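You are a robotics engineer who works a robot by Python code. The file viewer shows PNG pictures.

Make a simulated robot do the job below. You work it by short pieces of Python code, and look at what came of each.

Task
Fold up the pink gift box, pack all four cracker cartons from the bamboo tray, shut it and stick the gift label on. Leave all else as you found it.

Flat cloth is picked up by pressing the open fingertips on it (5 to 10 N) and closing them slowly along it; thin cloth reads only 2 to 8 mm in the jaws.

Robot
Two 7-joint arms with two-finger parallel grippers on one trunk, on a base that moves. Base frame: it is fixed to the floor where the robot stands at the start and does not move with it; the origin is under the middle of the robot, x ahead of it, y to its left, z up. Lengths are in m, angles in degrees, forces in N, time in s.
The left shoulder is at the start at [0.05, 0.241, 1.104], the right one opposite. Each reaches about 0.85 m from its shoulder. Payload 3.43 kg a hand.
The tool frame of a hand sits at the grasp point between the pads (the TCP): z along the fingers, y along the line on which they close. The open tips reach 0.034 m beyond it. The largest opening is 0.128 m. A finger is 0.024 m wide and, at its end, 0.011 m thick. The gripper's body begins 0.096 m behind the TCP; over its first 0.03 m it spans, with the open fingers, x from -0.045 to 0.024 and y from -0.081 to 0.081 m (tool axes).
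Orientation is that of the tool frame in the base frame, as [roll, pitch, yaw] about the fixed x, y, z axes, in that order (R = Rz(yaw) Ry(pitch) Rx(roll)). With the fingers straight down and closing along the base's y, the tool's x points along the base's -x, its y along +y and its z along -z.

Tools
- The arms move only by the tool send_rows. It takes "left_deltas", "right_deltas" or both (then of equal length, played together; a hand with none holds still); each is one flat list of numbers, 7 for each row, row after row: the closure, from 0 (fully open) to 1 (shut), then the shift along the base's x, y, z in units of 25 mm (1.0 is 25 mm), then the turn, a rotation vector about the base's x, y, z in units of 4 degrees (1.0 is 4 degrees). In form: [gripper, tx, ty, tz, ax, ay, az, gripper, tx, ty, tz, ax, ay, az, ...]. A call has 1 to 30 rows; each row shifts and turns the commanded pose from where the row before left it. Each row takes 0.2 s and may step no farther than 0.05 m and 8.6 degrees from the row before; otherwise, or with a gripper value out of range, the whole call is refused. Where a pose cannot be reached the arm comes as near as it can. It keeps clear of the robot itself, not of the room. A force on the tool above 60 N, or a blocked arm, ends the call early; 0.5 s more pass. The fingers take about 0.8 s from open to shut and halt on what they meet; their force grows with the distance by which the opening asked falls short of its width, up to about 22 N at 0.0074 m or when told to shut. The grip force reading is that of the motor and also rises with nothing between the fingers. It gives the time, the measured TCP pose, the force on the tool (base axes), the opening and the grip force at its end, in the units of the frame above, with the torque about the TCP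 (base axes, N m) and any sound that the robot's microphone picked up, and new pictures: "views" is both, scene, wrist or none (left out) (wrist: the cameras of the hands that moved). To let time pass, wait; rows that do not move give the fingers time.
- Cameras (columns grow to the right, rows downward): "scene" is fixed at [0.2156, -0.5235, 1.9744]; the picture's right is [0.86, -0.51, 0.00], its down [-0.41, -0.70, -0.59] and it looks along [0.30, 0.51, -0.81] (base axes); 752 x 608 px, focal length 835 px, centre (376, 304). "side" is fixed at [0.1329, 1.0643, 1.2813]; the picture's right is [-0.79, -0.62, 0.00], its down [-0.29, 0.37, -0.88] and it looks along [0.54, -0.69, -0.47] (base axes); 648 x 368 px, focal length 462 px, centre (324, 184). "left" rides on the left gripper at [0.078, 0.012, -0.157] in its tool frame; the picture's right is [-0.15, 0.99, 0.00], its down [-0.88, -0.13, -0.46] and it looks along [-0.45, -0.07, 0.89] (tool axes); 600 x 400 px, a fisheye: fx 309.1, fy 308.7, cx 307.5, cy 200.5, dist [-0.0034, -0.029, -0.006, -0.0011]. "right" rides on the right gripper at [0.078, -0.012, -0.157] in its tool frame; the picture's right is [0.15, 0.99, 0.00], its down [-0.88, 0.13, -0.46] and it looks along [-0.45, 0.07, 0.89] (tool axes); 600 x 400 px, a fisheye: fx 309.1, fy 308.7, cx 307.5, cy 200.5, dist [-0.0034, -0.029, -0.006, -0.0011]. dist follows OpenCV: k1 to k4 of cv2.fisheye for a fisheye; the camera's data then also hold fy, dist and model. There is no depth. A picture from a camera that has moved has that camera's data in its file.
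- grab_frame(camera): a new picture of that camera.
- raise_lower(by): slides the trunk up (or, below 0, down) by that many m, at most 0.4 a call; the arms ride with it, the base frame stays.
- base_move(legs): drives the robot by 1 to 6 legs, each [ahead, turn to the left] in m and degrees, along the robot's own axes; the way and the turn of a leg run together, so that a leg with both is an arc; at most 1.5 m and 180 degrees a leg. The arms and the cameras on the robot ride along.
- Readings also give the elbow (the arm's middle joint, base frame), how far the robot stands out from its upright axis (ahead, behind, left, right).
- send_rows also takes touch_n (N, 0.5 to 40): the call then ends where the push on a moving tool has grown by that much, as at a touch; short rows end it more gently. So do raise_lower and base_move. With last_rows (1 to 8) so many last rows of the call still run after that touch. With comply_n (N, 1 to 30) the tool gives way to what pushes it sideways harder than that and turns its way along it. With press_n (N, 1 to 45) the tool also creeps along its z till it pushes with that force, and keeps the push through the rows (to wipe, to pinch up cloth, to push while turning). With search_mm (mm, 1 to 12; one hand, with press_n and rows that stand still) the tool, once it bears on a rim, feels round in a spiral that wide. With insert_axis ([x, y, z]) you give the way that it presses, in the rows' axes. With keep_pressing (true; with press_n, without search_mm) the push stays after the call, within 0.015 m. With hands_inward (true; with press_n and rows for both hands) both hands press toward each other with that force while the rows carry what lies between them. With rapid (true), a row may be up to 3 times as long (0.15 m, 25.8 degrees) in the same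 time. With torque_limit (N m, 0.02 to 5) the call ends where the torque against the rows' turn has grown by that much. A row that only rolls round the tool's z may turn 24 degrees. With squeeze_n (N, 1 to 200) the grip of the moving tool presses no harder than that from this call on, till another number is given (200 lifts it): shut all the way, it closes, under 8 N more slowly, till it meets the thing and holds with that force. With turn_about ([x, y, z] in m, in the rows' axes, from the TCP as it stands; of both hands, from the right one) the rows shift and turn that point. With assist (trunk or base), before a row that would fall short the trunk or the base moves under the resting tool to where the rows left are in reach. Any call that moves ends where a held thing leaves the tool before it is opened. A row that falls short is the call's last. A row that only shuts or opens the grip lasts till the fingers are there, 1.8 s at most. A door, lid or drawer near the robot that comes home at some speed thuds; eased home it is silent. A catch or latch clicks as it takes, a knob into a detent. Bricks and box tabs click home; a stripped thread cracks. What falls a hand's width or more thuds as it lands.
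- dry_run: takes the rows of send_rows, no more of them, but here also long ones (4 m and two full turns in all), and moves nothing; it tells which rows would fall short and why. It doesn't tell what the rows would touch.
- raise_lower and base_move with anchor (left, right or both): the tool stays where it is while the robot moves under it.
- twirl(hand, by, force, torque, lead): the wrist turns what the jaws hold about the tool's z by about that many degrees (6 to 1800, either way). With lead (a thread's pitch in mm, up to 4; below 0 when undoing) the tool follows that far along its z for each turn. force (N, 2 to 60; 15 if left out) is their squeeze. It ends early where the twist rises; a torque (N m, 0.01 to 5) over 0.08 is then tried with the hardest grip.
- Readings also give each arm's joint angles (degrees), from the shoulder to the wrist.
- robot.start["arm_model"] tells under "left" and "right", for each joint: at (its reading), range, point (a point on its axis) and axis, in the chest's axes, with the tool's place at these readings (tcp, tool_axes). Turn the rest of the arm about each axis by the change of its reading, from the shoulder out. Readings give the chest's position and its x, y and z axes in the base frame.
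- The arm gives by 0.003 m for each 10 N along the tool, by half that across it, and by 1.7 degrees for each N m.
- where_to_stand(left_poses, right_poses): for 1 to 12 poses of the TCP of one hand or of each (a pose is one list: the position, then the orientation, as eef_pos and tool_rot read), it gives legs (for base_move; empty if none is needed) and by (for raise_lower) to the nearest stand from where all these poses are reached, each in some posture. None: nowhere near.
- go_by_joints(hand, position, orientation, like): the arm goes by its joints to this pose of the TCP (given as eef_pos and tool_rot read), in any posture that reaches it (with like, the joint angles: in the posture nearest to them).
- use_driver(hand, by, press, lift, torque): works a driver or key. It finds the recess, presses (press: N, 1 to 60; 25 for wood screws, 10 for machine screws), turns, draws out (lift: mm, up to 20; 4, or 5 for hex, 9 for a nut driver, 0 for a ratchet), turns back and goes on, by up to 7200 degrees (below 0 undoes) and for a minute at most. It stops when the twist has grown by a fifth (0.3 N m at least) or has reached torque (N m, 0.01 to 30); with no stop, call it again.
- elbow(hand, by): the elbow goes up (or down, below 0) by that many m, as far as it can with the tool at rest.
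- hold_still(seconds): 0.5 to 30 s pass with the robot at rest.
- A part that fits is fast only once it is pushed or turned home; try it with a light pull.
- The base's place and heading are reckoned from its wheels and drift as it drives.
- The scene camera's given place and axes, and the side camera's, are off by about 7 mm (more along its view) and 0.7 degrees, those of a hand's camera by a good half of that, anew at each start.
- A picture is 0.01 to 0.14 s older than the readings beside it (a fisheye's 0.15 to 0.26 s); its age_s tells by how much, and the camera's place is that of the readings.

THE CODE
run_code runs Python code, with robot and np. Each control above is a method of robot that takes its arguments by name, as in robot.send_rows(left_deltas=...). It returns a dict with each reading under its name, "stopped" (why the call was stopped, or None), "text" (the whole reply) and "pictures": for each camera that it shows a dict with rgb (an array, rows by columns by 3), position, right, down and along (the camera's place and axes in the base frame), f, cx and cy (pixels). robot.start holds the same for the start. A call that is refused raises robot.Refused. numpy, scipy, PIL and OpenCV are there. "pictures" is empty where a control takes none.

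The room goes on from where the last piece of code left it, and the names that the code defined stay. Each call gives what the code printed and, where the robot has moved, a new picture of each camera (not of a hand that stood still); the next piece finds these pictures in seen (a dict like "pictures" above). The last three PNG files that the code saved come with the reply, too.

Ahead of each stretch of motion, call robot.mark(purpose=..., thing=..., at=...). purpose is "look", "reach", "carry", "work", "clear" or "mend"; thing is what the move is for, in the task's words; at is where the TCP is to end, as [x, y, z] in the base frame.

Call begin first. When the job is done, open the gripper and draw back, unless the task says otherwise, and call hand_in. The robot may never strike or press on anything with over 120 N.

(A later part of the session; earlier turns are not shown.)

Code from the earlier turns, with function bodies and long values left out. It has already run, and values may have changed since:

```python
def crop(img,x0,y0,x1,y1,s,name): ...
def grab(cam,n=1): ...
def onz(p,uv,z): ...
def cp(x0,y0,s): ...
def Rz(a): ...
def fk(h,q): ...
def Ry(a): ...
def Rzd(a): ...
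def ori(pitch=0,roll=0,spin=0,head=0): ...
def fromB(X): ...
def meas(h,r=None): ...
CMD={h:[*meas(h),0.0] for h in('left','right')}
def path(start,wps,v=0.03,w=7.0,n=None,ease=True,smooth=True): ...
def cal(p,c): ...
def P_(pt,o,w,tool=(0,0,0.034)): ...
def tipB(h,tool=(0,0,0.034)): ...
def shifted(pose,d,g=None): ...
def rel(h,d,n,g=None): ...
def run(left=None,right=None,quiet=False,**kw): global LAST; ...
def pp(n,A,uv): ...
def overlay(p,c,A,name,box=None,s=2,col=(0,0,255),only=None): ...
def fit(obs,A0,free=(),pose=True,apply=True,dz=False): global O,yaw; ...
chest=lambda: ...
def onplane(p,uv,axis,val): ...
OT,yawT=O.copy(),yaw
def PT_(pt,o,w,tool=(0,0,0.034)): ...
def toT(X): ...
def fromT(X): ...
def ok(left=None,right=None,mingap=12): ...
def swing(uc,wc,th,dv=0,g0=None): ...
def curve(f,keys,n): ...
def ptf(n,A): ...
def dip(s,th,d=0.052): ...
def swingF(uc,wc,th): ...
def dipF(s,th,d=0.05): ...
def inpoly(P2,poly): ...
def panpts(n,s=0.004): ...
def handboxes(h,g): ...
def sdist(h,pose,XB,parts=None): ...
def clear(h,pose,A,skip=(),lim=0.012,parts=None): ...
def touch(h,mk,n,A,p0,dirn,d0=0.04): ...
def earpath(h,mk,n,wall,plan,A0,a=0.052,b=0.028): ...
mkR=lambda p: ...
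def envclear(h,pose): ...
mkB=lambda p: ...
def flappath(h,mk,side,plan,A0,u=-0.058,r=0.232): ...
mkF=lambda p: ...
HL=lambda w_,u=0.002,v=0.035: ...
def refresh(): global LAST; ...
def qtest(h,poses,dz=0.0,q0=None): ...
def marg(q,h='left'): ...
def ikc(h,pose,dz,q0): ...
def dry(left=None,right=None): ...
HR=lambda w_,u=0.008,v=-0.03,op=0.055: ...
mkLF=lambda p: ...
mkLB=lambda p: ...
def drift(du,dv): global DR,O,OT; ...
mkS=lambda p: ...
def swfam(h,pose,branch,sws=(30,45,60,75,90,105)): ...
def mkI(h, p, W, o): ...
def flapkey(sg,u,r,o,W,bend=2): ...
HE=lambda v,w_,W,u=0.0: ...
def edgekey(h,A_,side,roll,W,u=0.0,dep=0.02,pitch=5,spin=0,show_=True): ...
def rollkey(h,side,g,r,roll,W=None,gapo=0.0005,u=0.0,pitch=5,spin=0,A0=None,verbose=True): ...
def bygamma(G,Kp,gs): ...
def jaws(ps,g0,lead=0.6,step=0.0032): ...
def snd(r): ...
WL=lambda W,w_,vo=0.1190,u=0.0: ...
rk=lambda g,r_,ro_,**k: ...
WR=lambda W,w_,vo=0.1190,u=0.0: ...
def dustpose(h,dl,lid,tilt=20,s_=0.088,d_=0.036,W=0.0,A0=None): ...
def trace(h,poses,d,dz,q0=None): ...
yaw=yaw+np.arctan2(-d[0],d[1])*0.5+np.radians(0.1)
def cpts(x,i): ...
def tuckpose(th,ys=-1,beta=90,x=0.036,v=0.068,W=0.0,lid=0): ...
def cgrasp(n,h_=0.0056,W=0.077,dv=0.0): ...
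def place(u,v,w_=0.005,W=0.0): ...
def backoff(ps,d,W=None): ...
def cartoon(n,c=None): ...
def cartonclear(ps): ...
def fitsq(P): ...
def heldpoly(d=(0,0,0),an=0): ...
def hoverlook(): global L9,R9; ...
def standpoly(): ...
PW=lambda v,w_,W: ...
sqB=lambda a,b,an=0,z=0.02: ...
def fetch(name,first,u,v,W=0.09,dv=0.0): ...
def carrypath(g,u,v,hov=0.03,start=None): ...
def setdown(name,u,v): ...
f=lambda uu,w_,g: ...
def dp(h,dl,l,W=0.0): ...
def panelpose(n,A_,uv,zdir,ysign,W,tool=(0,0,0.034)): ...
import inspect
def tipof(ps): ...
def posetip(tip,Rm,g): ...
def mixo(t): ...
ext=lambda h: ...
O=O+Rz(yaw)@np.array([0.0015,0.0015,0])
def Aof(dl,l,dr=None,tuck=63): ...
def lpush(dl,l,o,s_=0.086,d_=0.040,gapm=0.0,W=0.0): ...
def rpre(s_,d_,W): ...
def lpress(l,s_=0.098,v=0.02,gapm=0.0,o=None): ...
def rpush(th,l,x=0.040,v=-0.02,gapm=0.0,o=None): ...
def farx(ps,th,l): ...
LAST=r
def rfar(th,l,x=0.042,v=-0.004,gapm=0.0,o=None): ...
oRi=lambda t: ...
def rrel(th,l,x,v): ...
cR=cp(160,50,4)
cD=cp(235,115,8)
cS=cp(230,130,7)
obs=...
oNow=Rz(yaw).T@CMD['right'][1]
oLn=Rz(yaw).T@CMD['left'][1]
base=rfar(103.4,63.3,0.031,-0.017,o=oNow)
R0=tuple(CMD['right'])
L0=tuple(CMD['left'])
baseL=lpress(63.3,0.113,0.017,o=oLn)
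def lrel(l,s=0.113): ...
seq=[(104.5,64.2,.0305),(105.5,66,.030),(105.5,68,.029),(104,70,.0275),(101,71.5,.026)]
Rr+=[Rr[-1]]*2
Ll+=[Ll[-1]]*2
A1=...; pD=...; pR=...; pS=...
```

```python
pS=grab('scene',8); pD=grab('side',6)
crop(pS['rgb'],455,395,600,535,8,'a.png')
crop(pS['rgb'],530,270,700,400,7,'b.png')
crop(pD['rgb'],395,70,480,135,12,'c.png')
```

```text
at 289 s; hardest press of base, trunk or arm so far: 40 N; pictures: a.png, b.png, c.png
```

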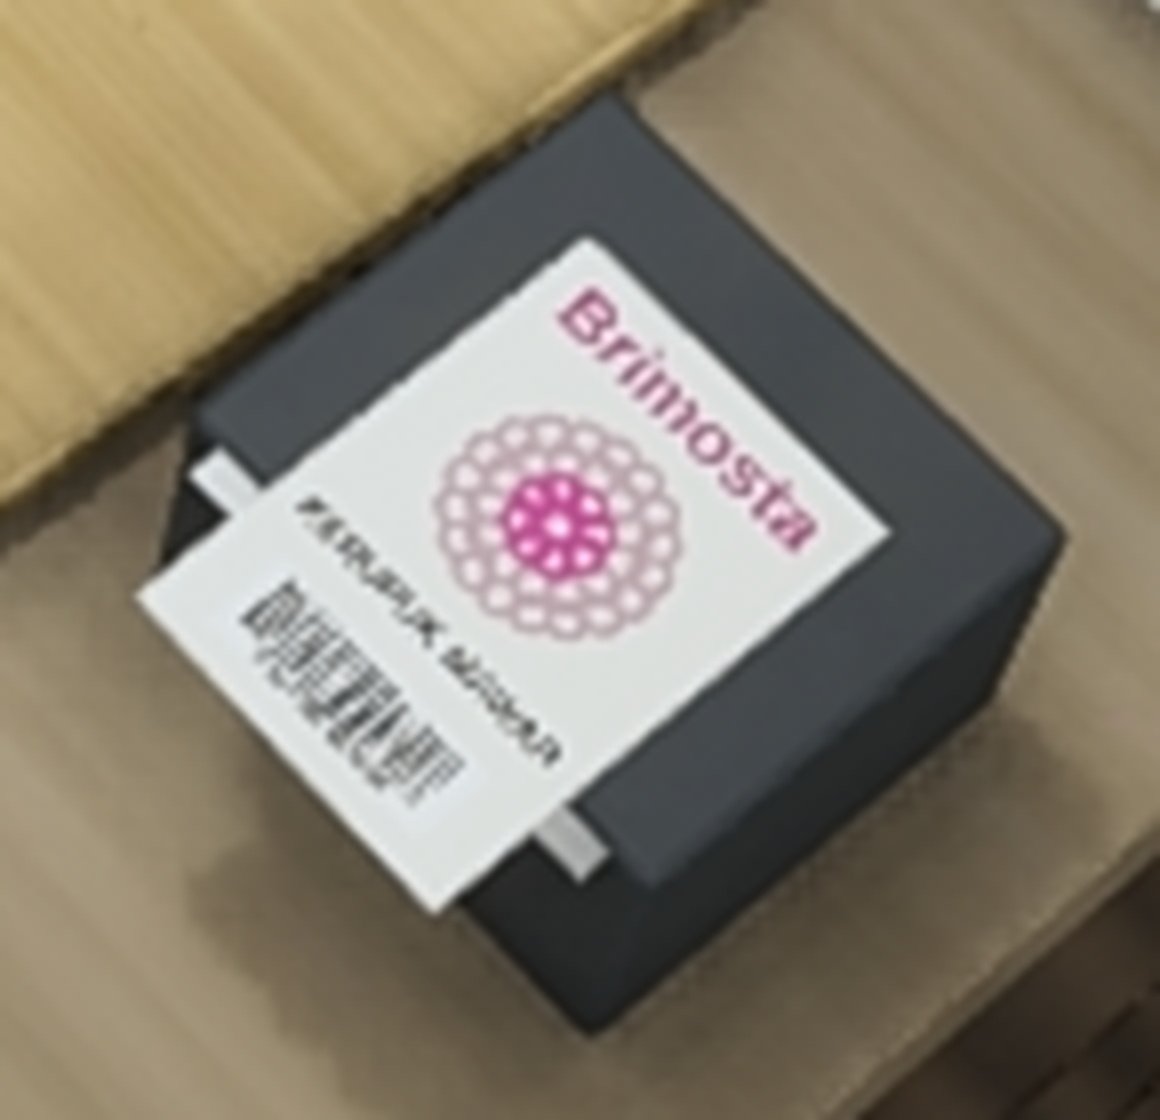

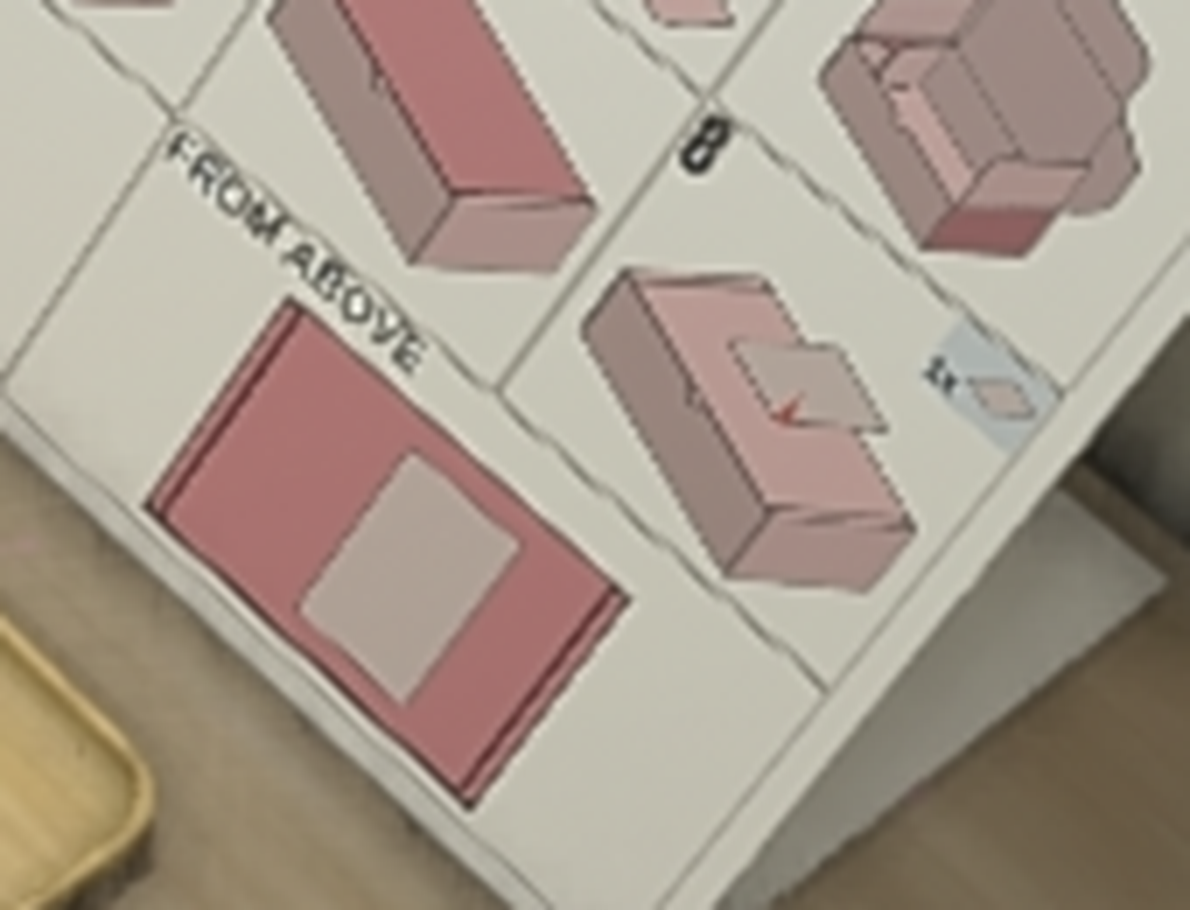

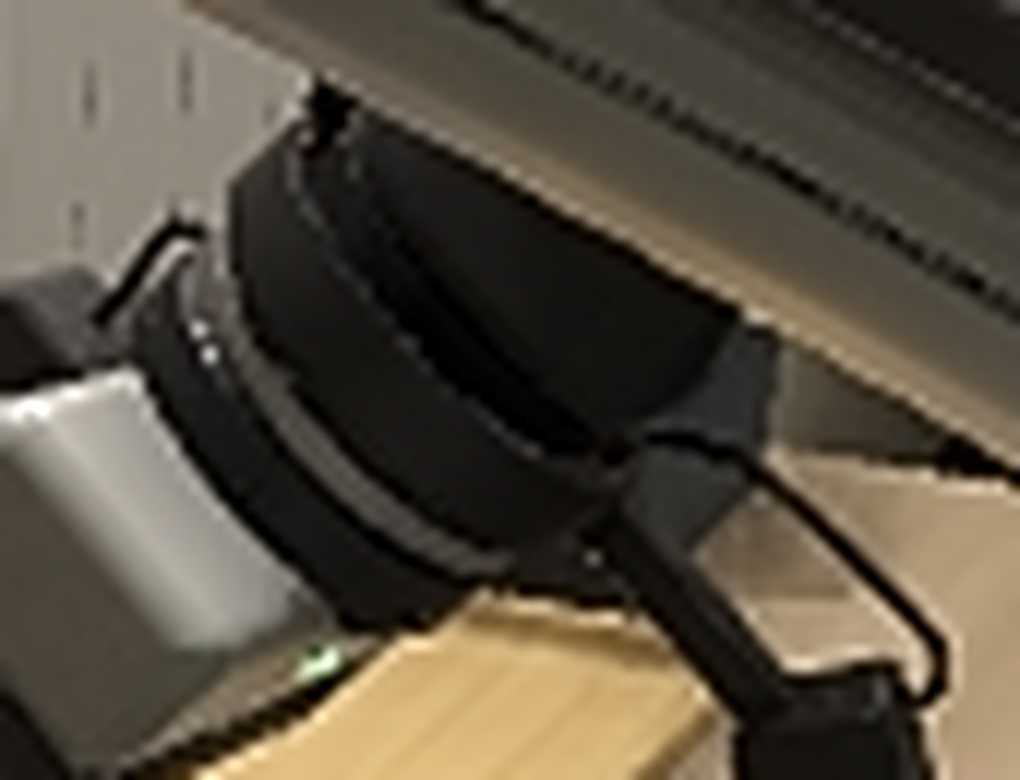

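```python
cS=cp(455,395,8); qS=cal(pS,'scene')
LP={'bl':cS(587,236),'br':cS(892,533),'fr':cS(436,916),'fl':cS(136,596)}
DP={'bl':cS(612,88),'br':cS(1066,535),'fr':cS(652,888),'fl':cS(197,415),'bar_r_front':cS(582,882),'bar_r_back':cS(607,860),'bar_l_front':cS(190,468),'bar_l_back':cS(218,446)}
z0=fromT(np.array([0,0,0.]))[2]
for w in (0.066,0.072,0.078):
    print(w,{k:toT(onz(qS,np.array([v]),z0+w)[0]).round(4)[:2].tolist() for k,v in LP.items()})
print({k:toT(onz(qS,np.array([v]),z0+0.071)[0]).round(4)[:2].tolist() for k,v in DP.items()})
print('foot fr',toT(onz(qS,np.array([cS(592,1036)]),z0-0.003)[0]).round(4),'foot br',toT(onz(qS,np.array([cS(996,700)]),z0-0.003)[0]).round(4))
print('box centre T',toT(O).round(4),'yaw-yawT',np.degrees(yaw-yawT).round(2))
q0=np.array(LAST['right_joint angles'])
import itertools
c,Ax=chest()
for spin in (90,-90):
  for head in (-20,0,15,30,45):
    pick=PT_([-0.06,-0.70,0.072],Rzd(head)@ori(90,0,spin),0); place=P_([-0.042,-0.019,0.083],Ry(8)@Rzd(head)@ori(90,0,spin),0)
    out=[]
    for ps in (pick,place):
        q=q0.copy(); st=tuple(CMD['right']); 
        if ps is place: st=pick; q=qp
        for p in path(st,[ps],v=0.04,w=8,ease=False,smooth=False): q,e=ikc('right',p,0,q)
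        if ps is pick: qp=q.copy()
        a,b,pts=fk('right',q); out.append(f"{q.round().astype(int).tolist()} err {e:.0f} marg {marg(q,'right'):.0f} elbow {toT(pts[3]@Ax+c).round(2)}")
    print(spin,head,'\n    ',out[0],'\n    ',out[1])
```

```text
0.066 {'bl': [0.0411, -0.6596], 'br': [0.0416, -0.7372], 'fr': [-0.0742, -0.7378], 'fl': [-0.0741, -0.6603]}
0.072 {'bl': [0.0382, -0.6612], 'br': [0.0387, -0.7384], 'fr': [-0.0765, -0.739], 'fl': [-0.0764, -0.662]}
0.078 {'bl': [0.0352, -0.6629], 'br': [0.0357, -0.7396], 'fr': [-0.0788, -0.7403], 'fl': [-0.0788, -0.6636]}
{'bl': [0.0645, -0.6417], 'br': [0.0635, -0.7582], 'fr': [-0.043, -0.7588], 'fl': [-0.0431, -0.6424], 'bar_r_front': [-0.0518, -0.7503], 'bar_r_back': [-0.0455, -0.7502], 'bar_l_front': [-0.0513, -0.6493], 'bar_l_back': [-0.0443, -0.6493]}
foot fr [-0.0411 -0.7583 -0.003 ] foot br [ 0.0658 -0.7592 -0.003 ]
box centre T [ 0.0585 -0.0666  0.    ] yaw-yawT 4.58
90 -20 
     [12, 100, -76, 103, -64, -67, 77] err 0 marg 41 elbow [-0.45 -0.6   0.34] 
     [14, -2, -59, 107, -67, -84, -29] err 0 marg 21 elbow [-0.36 -0.27  0.01]
90 0 
     [5, 99, -74, 84, -93, -68, 106] err 0 marg 47 elbow [-0.44 -0.61  0.34] 
     [10, 14, -55, 122, -49, -66, -32] err 0 marg 22 elbow [-0.38 -0.36  0.01]
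90 15 
     [-11, 92, -54, 62, -115, -76, 126] err 0 marg 39 elbow [-0.43 -0.61  0.3 ] 
     [24, 35, -64, 127, -34, -57, -18] err 0 marg 17 elbow [-0.33 -0.46  0.07]
90 30 
     [37, 73, -102, 21, -124, -97, 148] err 0 marg 18 elbow [-0.38 -0.59  0.22] 
     [27, 48, -62, 125, -27, -33, -13] err 0 marg 19 elbow [-0.33 -0.51  0.11]
90 45 
     [36, 67, -79, 8, -151, -107, 155] err 46 marg 6 elbow [-0.36 -0.57  0.2 ] 
     [43, 56, -74, 117, -55, -12, 28] err 0 marg 27 elbow [-0.31 -0.54  0.17]
-90 -20 
     [130, 133, -146, 103, 85, 17, 64] err 0 marg 1 elbow [-0.59 -0.53  0.16] 
     [13, -3, -58, 107, 112, 83, -30] err 0 marg 20 elbow [-0.37 -0.26  0.01]
-90 0 
     [10, 99, -77, 84, 86, 67, 106] err 0 marg 48 elbow [-0.44 -0.61  0.33] 
     [4, 9, -49, 122, 129, 60, -38] err 0 marg 22 elbow [-0.41 -0.33 -0.  ]
-90 15 
     [0, 92, -64, 62, 65, 75, 126] err 0 marg 40 elbow [-0.43 -0.61  0.3 ] 
     [34, 38, -74, 127, 146, 62, -10] err 0 marg 17 elbow [-0.3  -0.47  0.1 ]
-90 30 
     [29, 73, -83, 21, 44, 95, 149] err 0 marg 19 elbow [-0.39 -0.59  0.21] 
     [64, 51, -104, 125, 140, 47, 20] err 0 marg 19 elbow [-0.26 -0.52  0.21]
-90 45 
     [169, 120, -146, 42, 142, -93, -9] err 71 marg 1 elbow [-0.45 -0.57  0.16] 
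     [150, 146, -146, 143, 97, -54, 55] err 219 marg 1 elbow [-0.56 -0.48  0.08]
at 289 s; hardest press of base, trunk or arm so far: 40 N; pictures: none, as the robot has not moved
```

```python
st=tuple(CMD['right'])
Rr=[shifted(st,(-0.005,0,0.001)),shifted(st,(-0.012,-0.002,0.004))]
Rr+=path(Rr[-1],[P_([-0.094,-0.075,0.098],ori(46,8,20),0.0)],v=0.03,n=4,ease=False)
Ll=[lrel(l+0.4) for l in (72.5,74,76.5,79,81.5,84,86,88,89.5,91,92)]
Rr+=[Rr[-1]]*(len(Ll)-len(Rr))
for a,b in zip(Ll,Rr): print(tipof(a).round(4),tipof(b).round(4),clear('right',b,Aof(89,74,tuck=98)))
if ok(Ll,Rr):
    robot.mark(purpose='work',thing='pink gift box (press the lid shut)',at=Ll[-1][0].round(4).tolist())
    r=run(Ll,Rr,touch_n=8); print(snd(r)); print(tipB('left'))
    A1=Aof(90,90,tuck=90)
    pS=grab('scene',3); pR=grab('right',3); pD=grab('side',4)
    crop(pD['rgb'],235,115,385,250,8,'a.png')
    overlay(pD,'side',A1,'b.png',box=(235,115,385,250),s=8,only=['lid','SL','F'])
```

```text
[-0.0251  0.0067  0.1039] [-0.0806 -0.0165  0.0853] {'tuck': (5, 'f+')}
[-0.026   0.0067  0.1011] [-0.0876 -0.0185  0.0883] {}
[-0.0272  0.0067  0.0964] [-0.0892 -0.0327  0.0907] {}
[-0.0283  0.0067  0.0915] [-0.0907 -0.0469  0.0931] {}
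[-0.0292  0.0067  0.0867] [-0.0924 -0.061   0.0956] {}
[-0.0298  0.0067  0.0818] [-0.094 -0.075  0.098] {}
[-0.0302  0.0067  0.0779] [-0.094 -0.075  0.098] {}
[-0.0304  0.0067  0.0739] [-0.094 -0.075  0.098] {}
[-0.0305  0.0067  0.071 ] [-0.094 -0.075  0.098] {}
[-0.0305  0.0067  0.068 ] [-0.094 -0.075  0.098] {}
[-0.0305  0.0067  0.066 ] [-0.094 -0.075  0.098] {}
rows 11 min gap 35 | every row is in reach
t 292.9 stopped: stopped in row 8 (left hand): the force on the tool changed by as much as was asked; the commanded pose now lies on the row's line, as far along as the tool got {}
  left box [-0.0359  0.0158  0.1162] err mm [0. 0. 0.] ang 0.0 F [1.7 0.7 2.8] T [ 0.03 -0.02 -0.02] w 0.0 ff 16.1 q [116, 16, -118, 90, -69, 53, 67]
  right box [-0.1202 -0.0776  0.1205] err mm [0. 0. 0.] ang 0.0 F [ 0.   0.  -0.4] T [0.01 0.01 0.01] w 0.0001 ff 17.4 q [92, 42, -97, 140, 39, -84, 82]
[]
[-0.0295  0.0066  0.0841]
at 293 s; hardest press of base, trunk or arm so far: 40 N; pictures: scene, right, left, side, a.png, b.png
```

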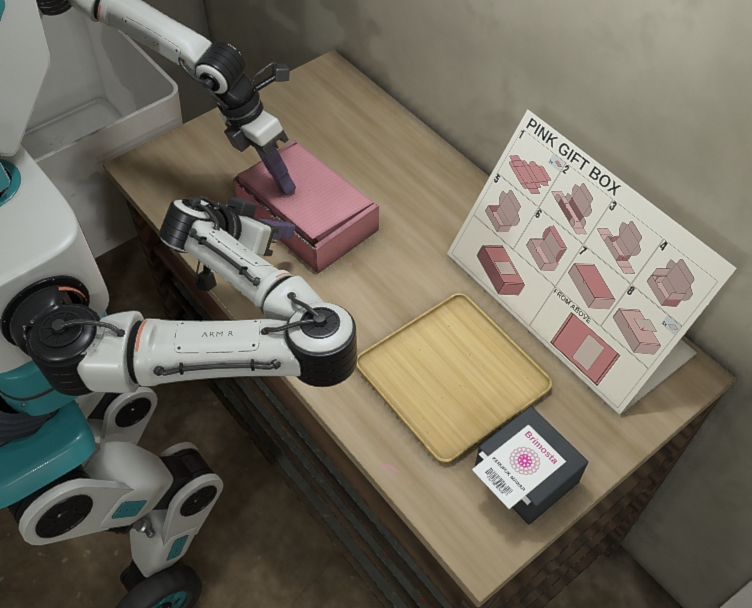

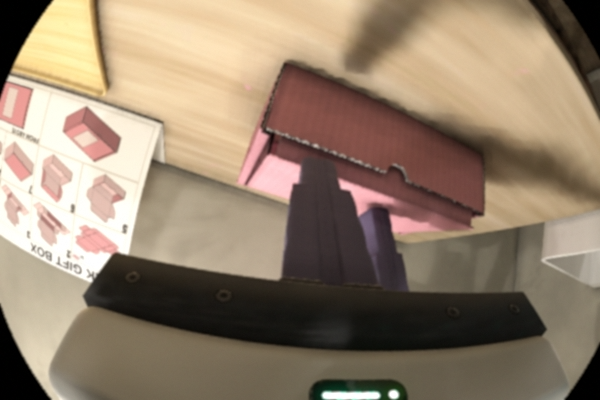

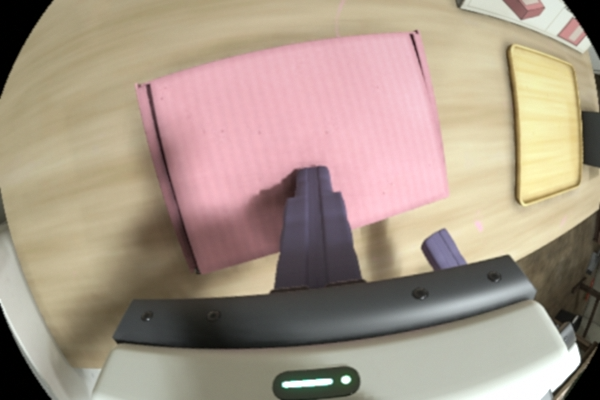

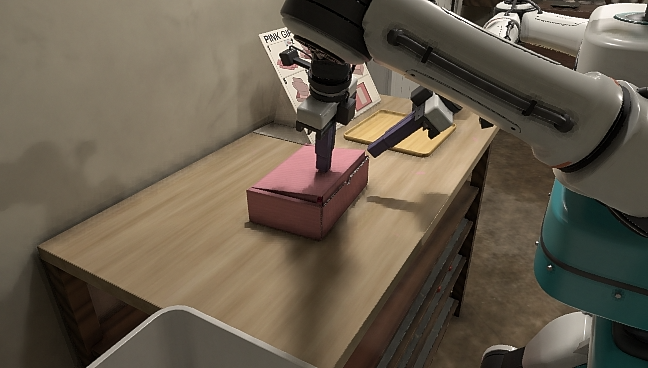

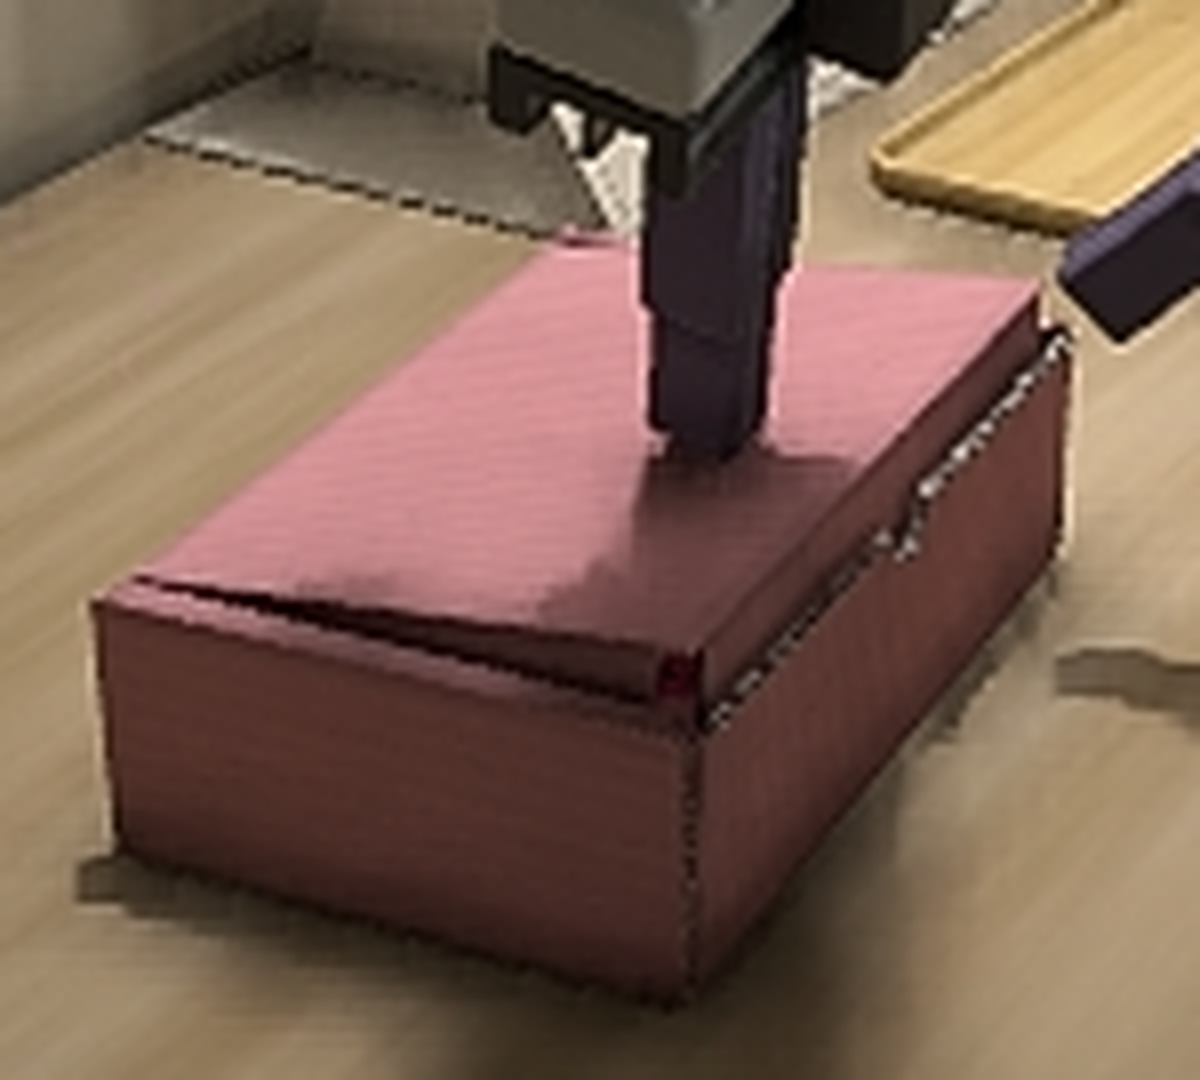

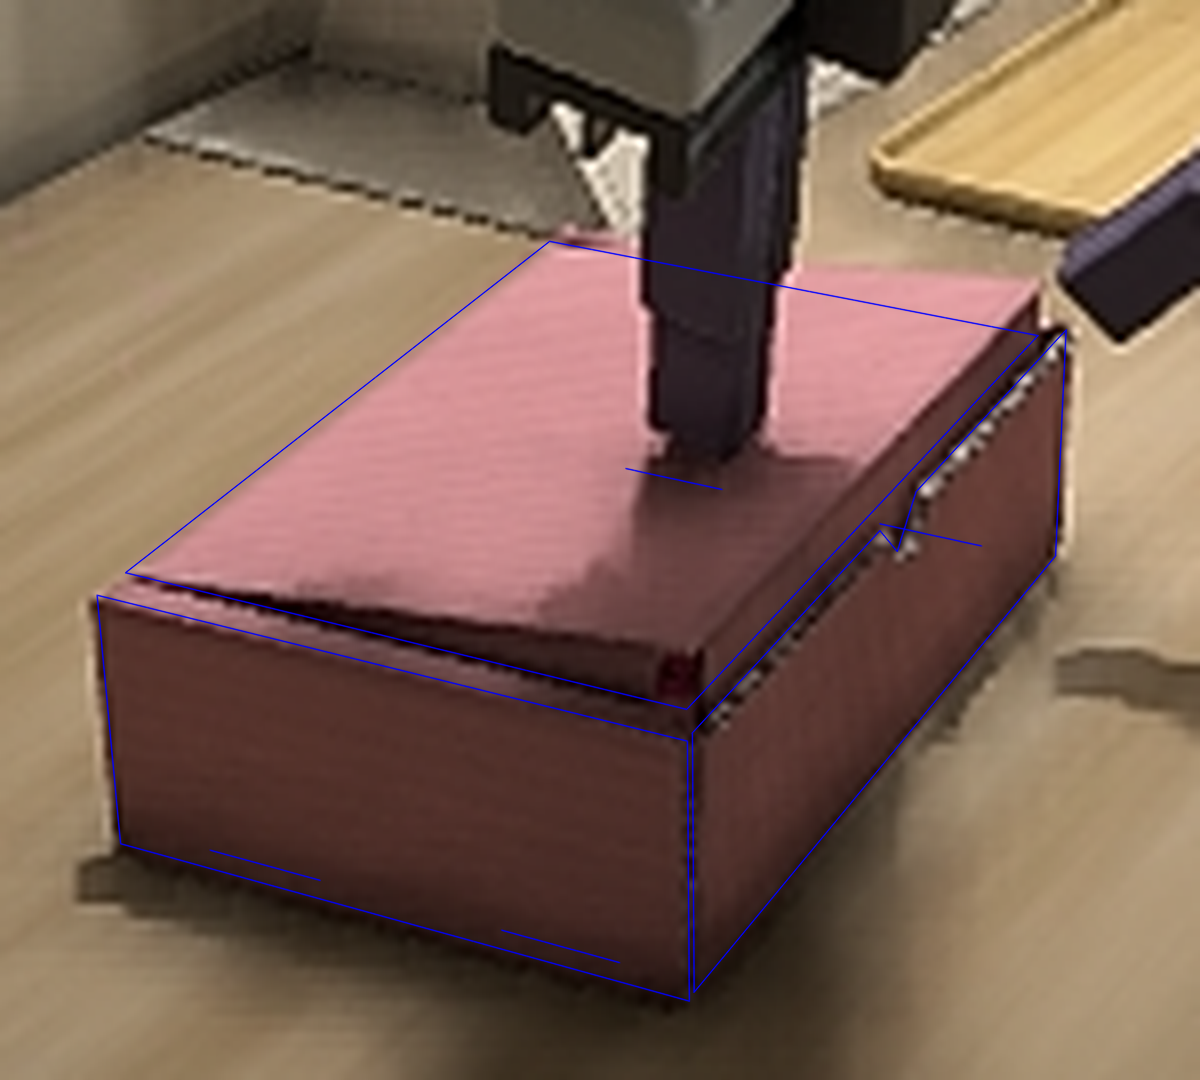

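```python
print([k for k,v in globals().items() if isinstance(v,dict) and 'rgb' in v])
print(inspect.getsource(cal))
# box frame as it was before the lid work
Oc,yawc=O.copy(),yaw
y1=yawc-np.radians(2.24); O1=Oc-Rz(y1)@[0.0042,0.0022,0]
y0=y1-np.radians(2.31); O0=O1-Rz(y0)@[0.0144,0.0038,0]; O00=O0-Rz(y0)@[0.0015,0.0015,0]
O,yaw=O00,y0
try:
    qS=cal(pS,'scene'); c1=cp(200,30,4)
    for w in (0.016,0.020,0.024):
        print(w,'scene',{k:onplane(qS,np.array([c1(*v)]),2,w)[0,:2].round(4).tolist() for k,v in {'yel_bl':(410,757),'yel_br':(497,840),'yel_fl':(322,812),'pink_bl':(305,647),'pink_br':(388,730),'green_fl':(310,638),'green_bl':(418,577),'green_br':(503,660),'red_fl':(403,735),'red_bl':(513,672),'red_fr':(490,820),'red_br':(600,757)}.items()})
    # left camera at 248 s
    ps=dp('left',0,0); Rt=ps[1]; pt=fromB(np.array([0.0748,0.1617,0.1831]))
    pm,Rm=meas('left'); pl=grab('left',1); old=dict(pl); D=Rt@Rm.T
    old['position']=pt+D@(np.array(pl['position'])-pm)
    for k in('right','down','along'): old[k]=D@np.array(pl[k])
    ql=cal(old,'left'); c2=cp(220,0,3)
    for w in (0.016,0.020,0.024):
        print(w,'left',{k:onplane(ql,np.array([c2(*v)]),2,w)[0,:2].round(4).tolist() for k,v in {'pink_fr':(593,190),'pink_fl':(624,347),'pink_bl':(464,362),'pink_br':(437,200),'yel_fr':(545,18),'yel_fl':(580,150),'yel_bl':(424,157),'green_fl':(458,374),'green_bl':(285,391),'red_fl':(421,188),'red_bl':(262,207)}.items()})
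    print('floor front edge',onplane(ql,np.array([c2(635,395),c2(590,185),c2(545,2)]),2,0.0).round(4))
    print('front wall top',onplane(ql,np.array([c2(712,400),c2(660,200),c2(610,10)]),2,0.0675).round(4))
finally:
    O,yaw=Oc,yawc
pR=grab('right',4); crop(pR['rgb'],230,50,500,250,5,'a.png')
pL=grab('left',4); crop(pL['rgb'],120,20,470,290,4,'b.png')
```

```text
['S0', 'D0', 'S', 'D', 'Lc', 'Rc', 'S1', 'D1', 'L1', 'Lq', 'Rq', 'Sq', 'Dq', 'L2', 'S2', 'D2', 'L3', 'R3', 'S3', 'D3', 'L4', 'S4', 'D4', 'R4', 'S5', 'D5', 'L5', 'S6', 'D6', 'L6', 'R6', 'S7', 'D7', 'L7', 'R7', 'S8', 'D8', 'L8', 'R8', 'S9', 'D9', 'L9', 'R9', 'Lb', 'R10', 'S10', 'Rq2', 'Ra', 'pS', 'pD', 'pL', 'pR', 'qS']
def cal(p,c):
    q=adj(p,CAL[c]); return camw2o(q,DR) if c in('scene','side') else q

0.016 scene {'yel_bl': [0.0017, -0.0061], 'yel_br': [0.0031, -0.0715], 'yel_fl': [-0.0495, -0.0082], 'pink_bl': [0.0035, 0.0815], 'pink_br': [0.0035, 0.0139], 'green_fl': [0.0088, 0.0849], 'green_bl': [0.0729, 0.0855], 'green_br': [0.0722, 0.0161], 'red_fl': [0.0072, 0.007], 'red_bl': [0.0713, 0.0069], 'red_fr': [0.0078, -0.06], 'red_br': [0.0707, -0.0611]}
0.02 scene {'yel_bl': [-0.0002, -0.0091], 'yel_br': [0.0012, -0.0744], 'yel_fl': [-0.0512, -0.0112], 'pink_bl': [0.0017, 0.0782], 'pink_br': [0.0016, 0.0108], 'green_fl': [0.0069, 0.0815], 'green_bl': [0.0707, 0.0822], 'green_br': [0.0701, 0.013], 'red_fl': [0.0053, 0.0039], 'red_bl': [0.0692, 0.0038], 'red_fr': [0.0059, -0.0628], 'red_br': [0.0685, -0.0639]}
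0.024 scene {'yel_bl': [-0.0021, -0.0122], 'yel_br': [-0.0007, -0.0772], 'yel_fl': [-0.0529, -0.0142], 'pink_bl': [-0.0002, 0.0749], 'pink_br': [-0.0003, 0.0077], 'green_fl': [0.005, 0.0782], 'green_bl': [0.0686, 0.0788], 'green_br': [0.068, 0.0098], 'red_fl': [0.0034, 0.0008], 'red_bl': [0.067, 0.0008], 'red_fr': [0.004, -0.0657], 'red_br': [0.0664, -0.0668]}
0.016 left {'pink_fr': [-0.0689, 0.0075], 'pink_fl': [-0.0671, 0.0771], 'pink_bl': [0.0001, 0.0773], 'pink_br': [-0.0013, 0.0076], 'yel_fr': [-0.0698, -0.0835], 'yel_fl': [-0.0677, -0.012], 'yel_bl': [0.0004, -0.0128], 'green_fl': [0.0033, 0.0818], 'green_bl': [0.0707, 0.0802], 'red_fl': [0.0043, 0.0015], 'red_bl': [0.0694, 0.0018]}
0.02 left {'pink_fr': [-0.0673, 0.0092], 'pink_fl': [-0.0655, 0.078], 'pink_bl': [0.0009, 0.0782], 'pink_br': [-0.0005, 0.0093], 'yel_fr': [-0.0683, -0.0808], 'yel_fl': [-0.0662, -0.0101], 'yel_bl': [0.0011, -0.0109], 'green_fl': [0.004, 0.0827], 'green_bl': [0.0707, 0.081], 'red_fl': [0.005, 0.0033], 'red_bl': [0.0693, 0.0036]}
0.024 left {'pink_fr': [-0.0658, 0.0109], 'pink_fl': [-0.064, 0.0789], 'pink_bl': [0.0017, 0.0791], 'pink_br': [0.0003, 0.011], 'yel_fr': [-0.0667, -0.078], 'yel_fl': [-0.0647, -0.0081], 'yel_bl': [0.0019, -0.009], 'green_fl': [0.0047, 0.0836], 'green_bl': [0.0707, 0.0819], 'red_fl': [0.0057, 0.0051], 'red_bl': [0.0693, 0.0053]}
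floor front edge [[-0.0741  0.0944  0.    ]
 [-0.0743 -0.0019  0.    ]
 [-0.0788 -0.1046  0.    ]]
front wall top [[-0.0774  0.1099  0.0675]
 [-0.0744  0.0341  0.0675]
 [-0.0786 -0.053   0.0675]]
at 293 s; hardest press of base, trunk or arm so far: 40 N; pictures: a.png, b.png
```

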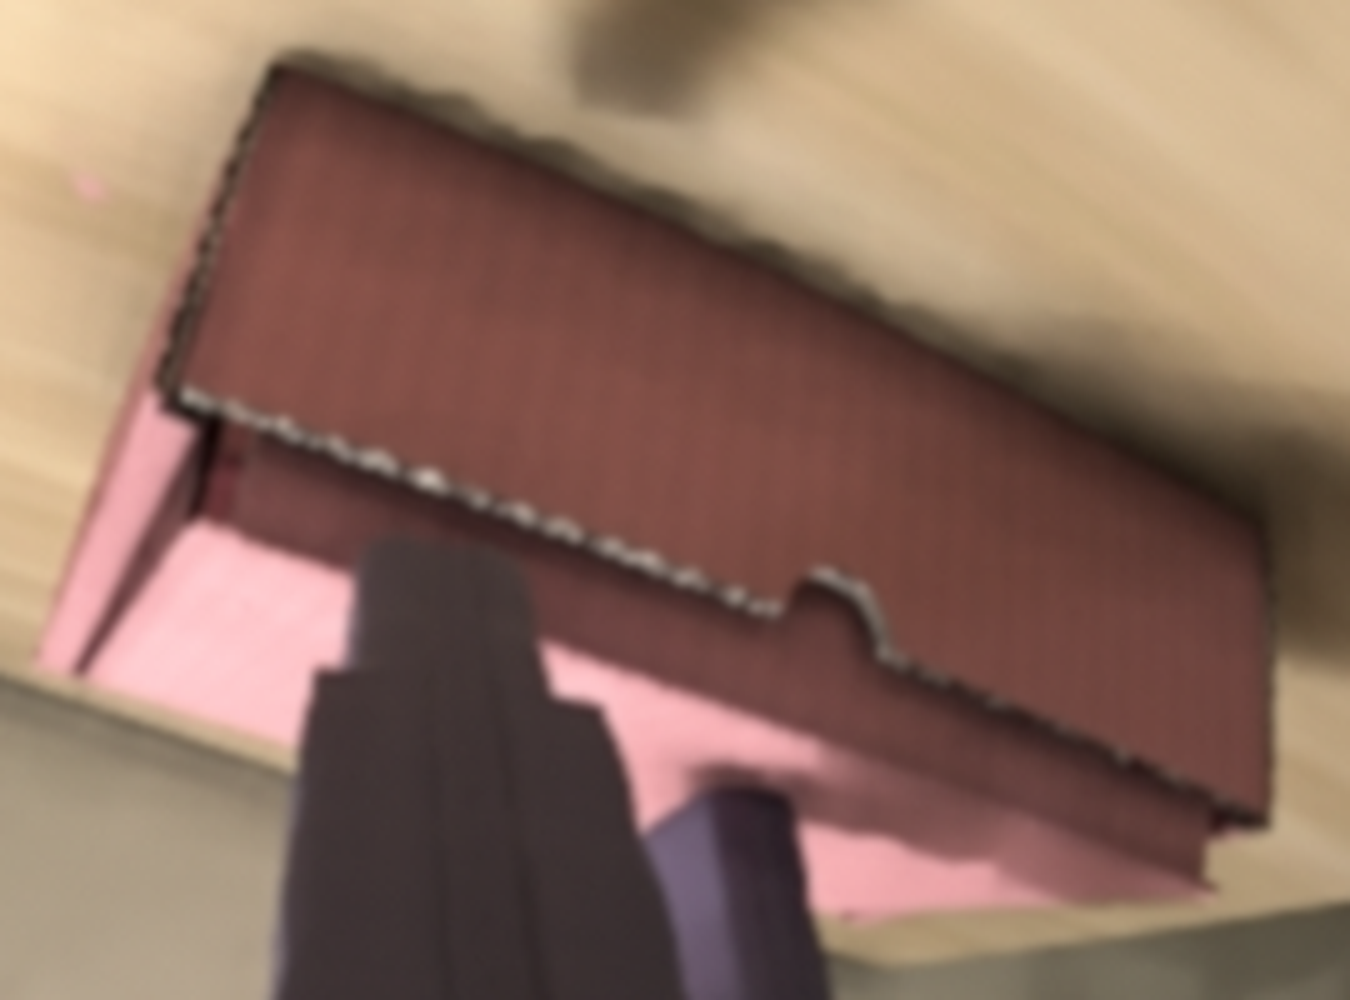

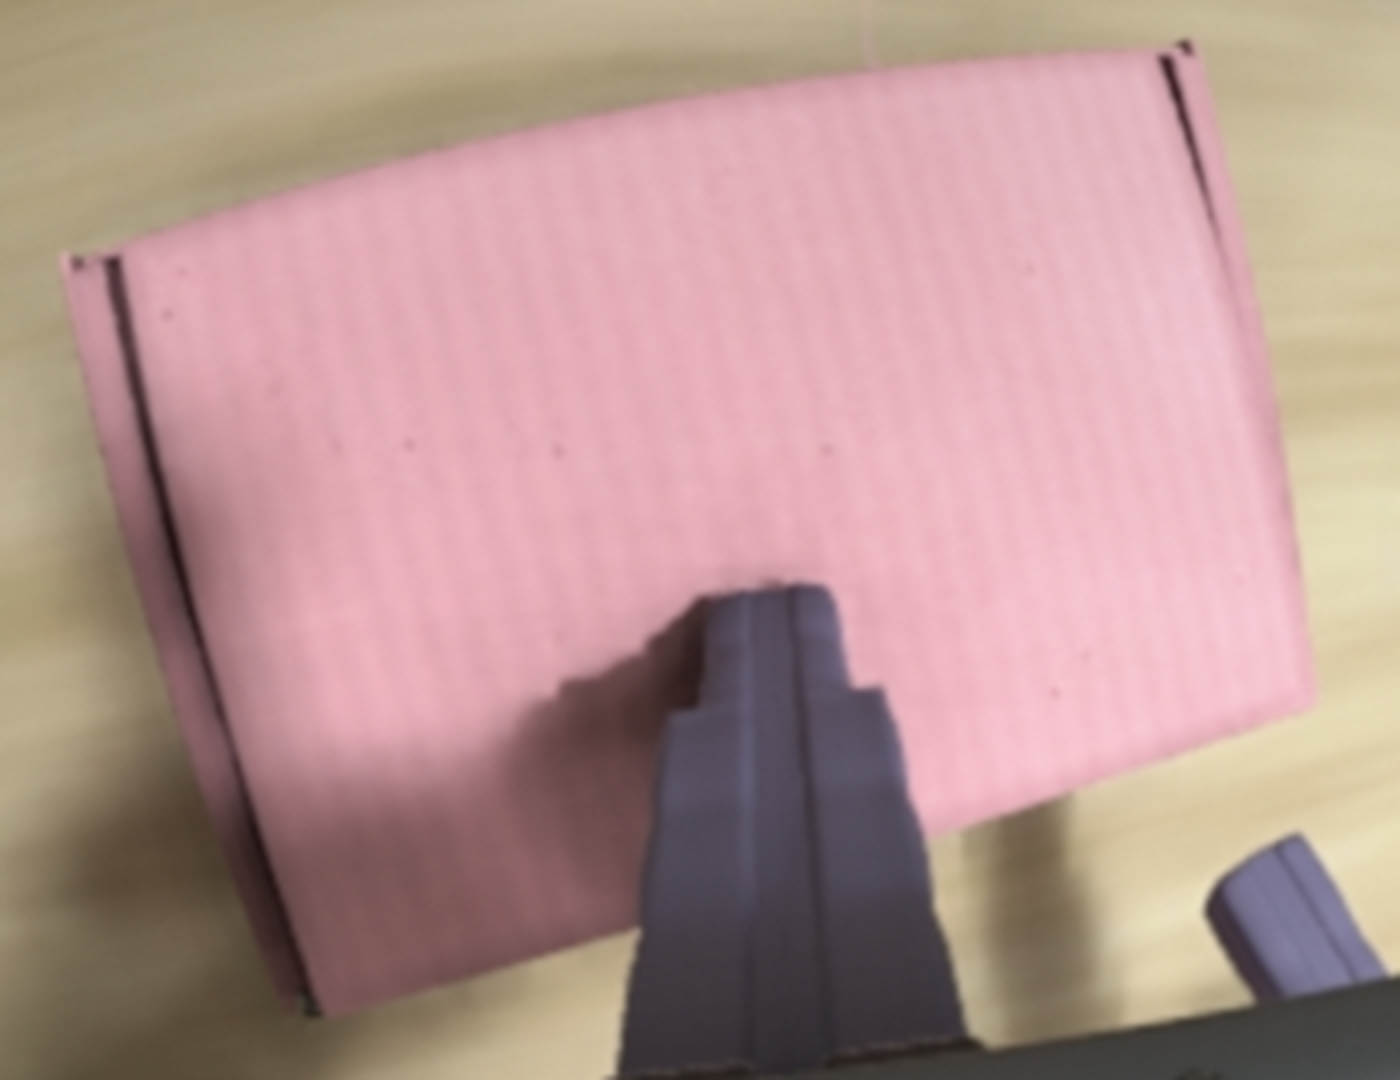

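```python
Ll=rel('left',(-0.0003,0,-0.006),3); Ll+=[Ll[-1]]*3
robot.mark(purpose='work',thing='pink gift box (press the lid home)',at=Ll[-1][0].round(4).tolist())
r=run(Ll,None); print(snd(r),tipB('left').round(4),(np.array(r['left_mean force'])@Rz(yaw)).round(2))
pD=grab('side',4); overlay(pD,'side',Aof(90,85,tuck=92),'b.png',box=(235,115,385,250),s=8,only=['lid','SL','F'])
```

```text
t 294.1 stopped: None {}
  left box [-0.0355  0.0158  0.1162] err mm [0.7 0.  6. ] ang 0.2 F [ 0.3  1.  11. ] T [ 0.08  0.02 -0.02] w 0.0 ff 16.0 q [116, 16, -118, 90, -69, 52, 67]
  right box [-0.1207 -0.0774  0.1204] err mm [-0.5  0.2 -0.1] ang 0.0 F [ 0.1 -0.2 -0.2] T [ 0.    0.   -0.02] w 0.0001 ff 16.7 q [92, 42, -97, 140, 39, -84, 82]
[] [-0.029   0.0066  0.0841] [ 0.02  2.27 11.19]
at 294 s; hardest press of base, trunk or arm so far: 40 N; pictures: scene, side, b.png
```

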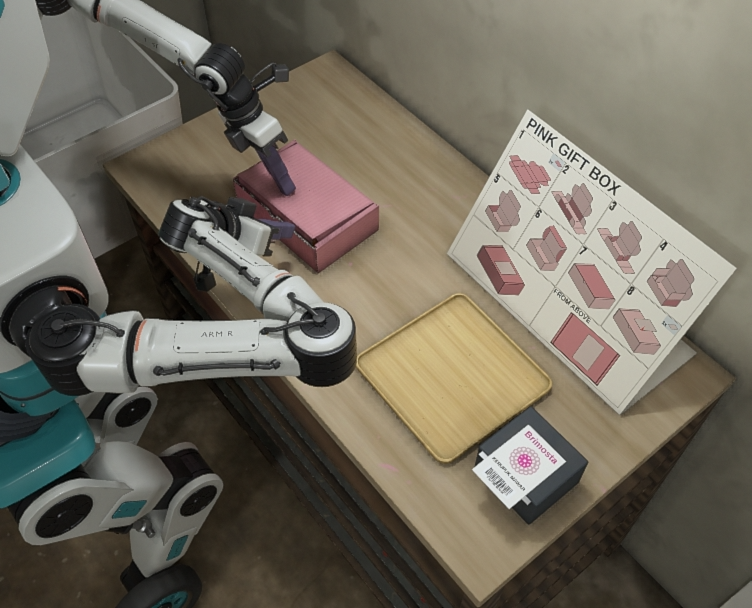

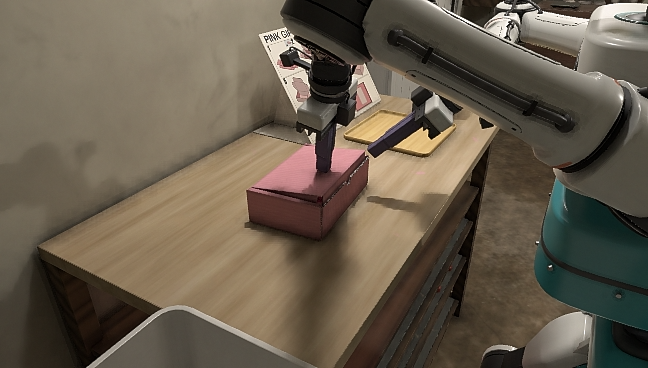

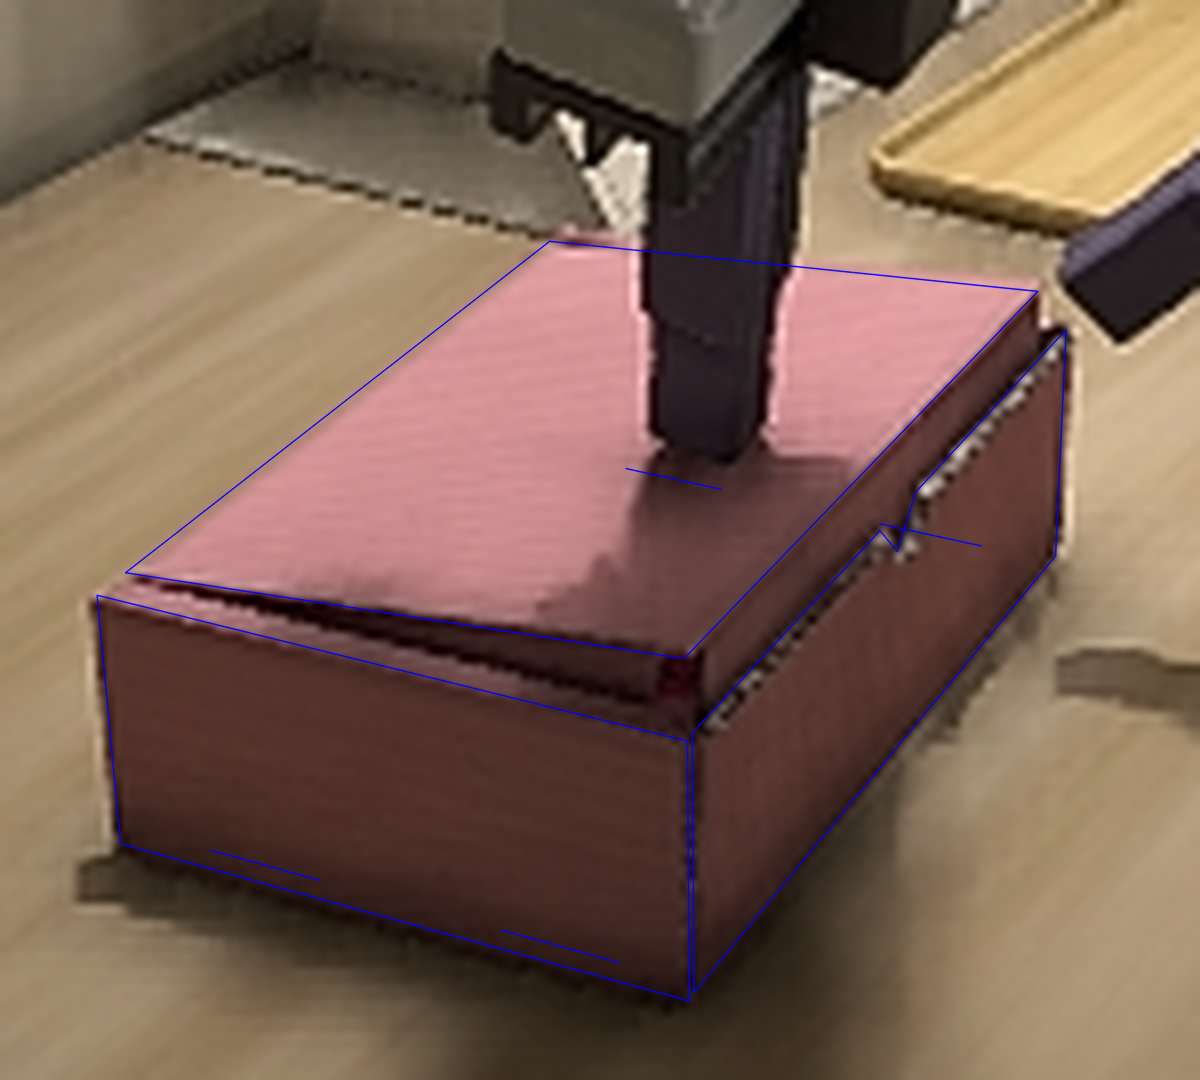

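```python
Ll=rel('left',(0.002,0,0.021),4); Ll+=[Ll[-1]]*3
robot.mark(purpose='mend',thing='pink gift box (lid stops short; take the weight off it)',at=Ll[-1][0].round(4).tolist())
r=run(Ll,None); print(snd(r),tipB('left').round(4),(np.array(r['left_mean force'])@Rz(yaw)).round(2))
pD=grab('side',4); overlay(pD,'side',Aof(90,85,tuck=92),'b.png',box=(235,115,385,250),s=8,only=['lid','SL','F'])
```

```text
t 295.6 stopped: None {}
  left box [-0.0351  0.0163  0.1303] err mm [-0.9  0.4 -0.9] ang 0.1 F [ 0.1  0.1 -0.3] T [-0.01 -0.03  0.  ] w 0.0 ff 16.2 q [117, 16, -117, 89, -68, 54, 66]
  right box [-0.1201 -0.0776  0.1203] err mm [ 0.1 -0.  -0.2] ang 0.2 F [-0.1 -0.5  1.5] T [-0.02  0.03 -0.03] w 0.0001 ff 16.9 q [92, 42, -97, 140, 39, -84, 82]
[] [-0.0288  0.0071  0.0981] [-0.15  0.    0.1 ]
at 296 s; hardest press of base, trunk or arm so far: 40 N; pictures: scene, left, side, b.png
```

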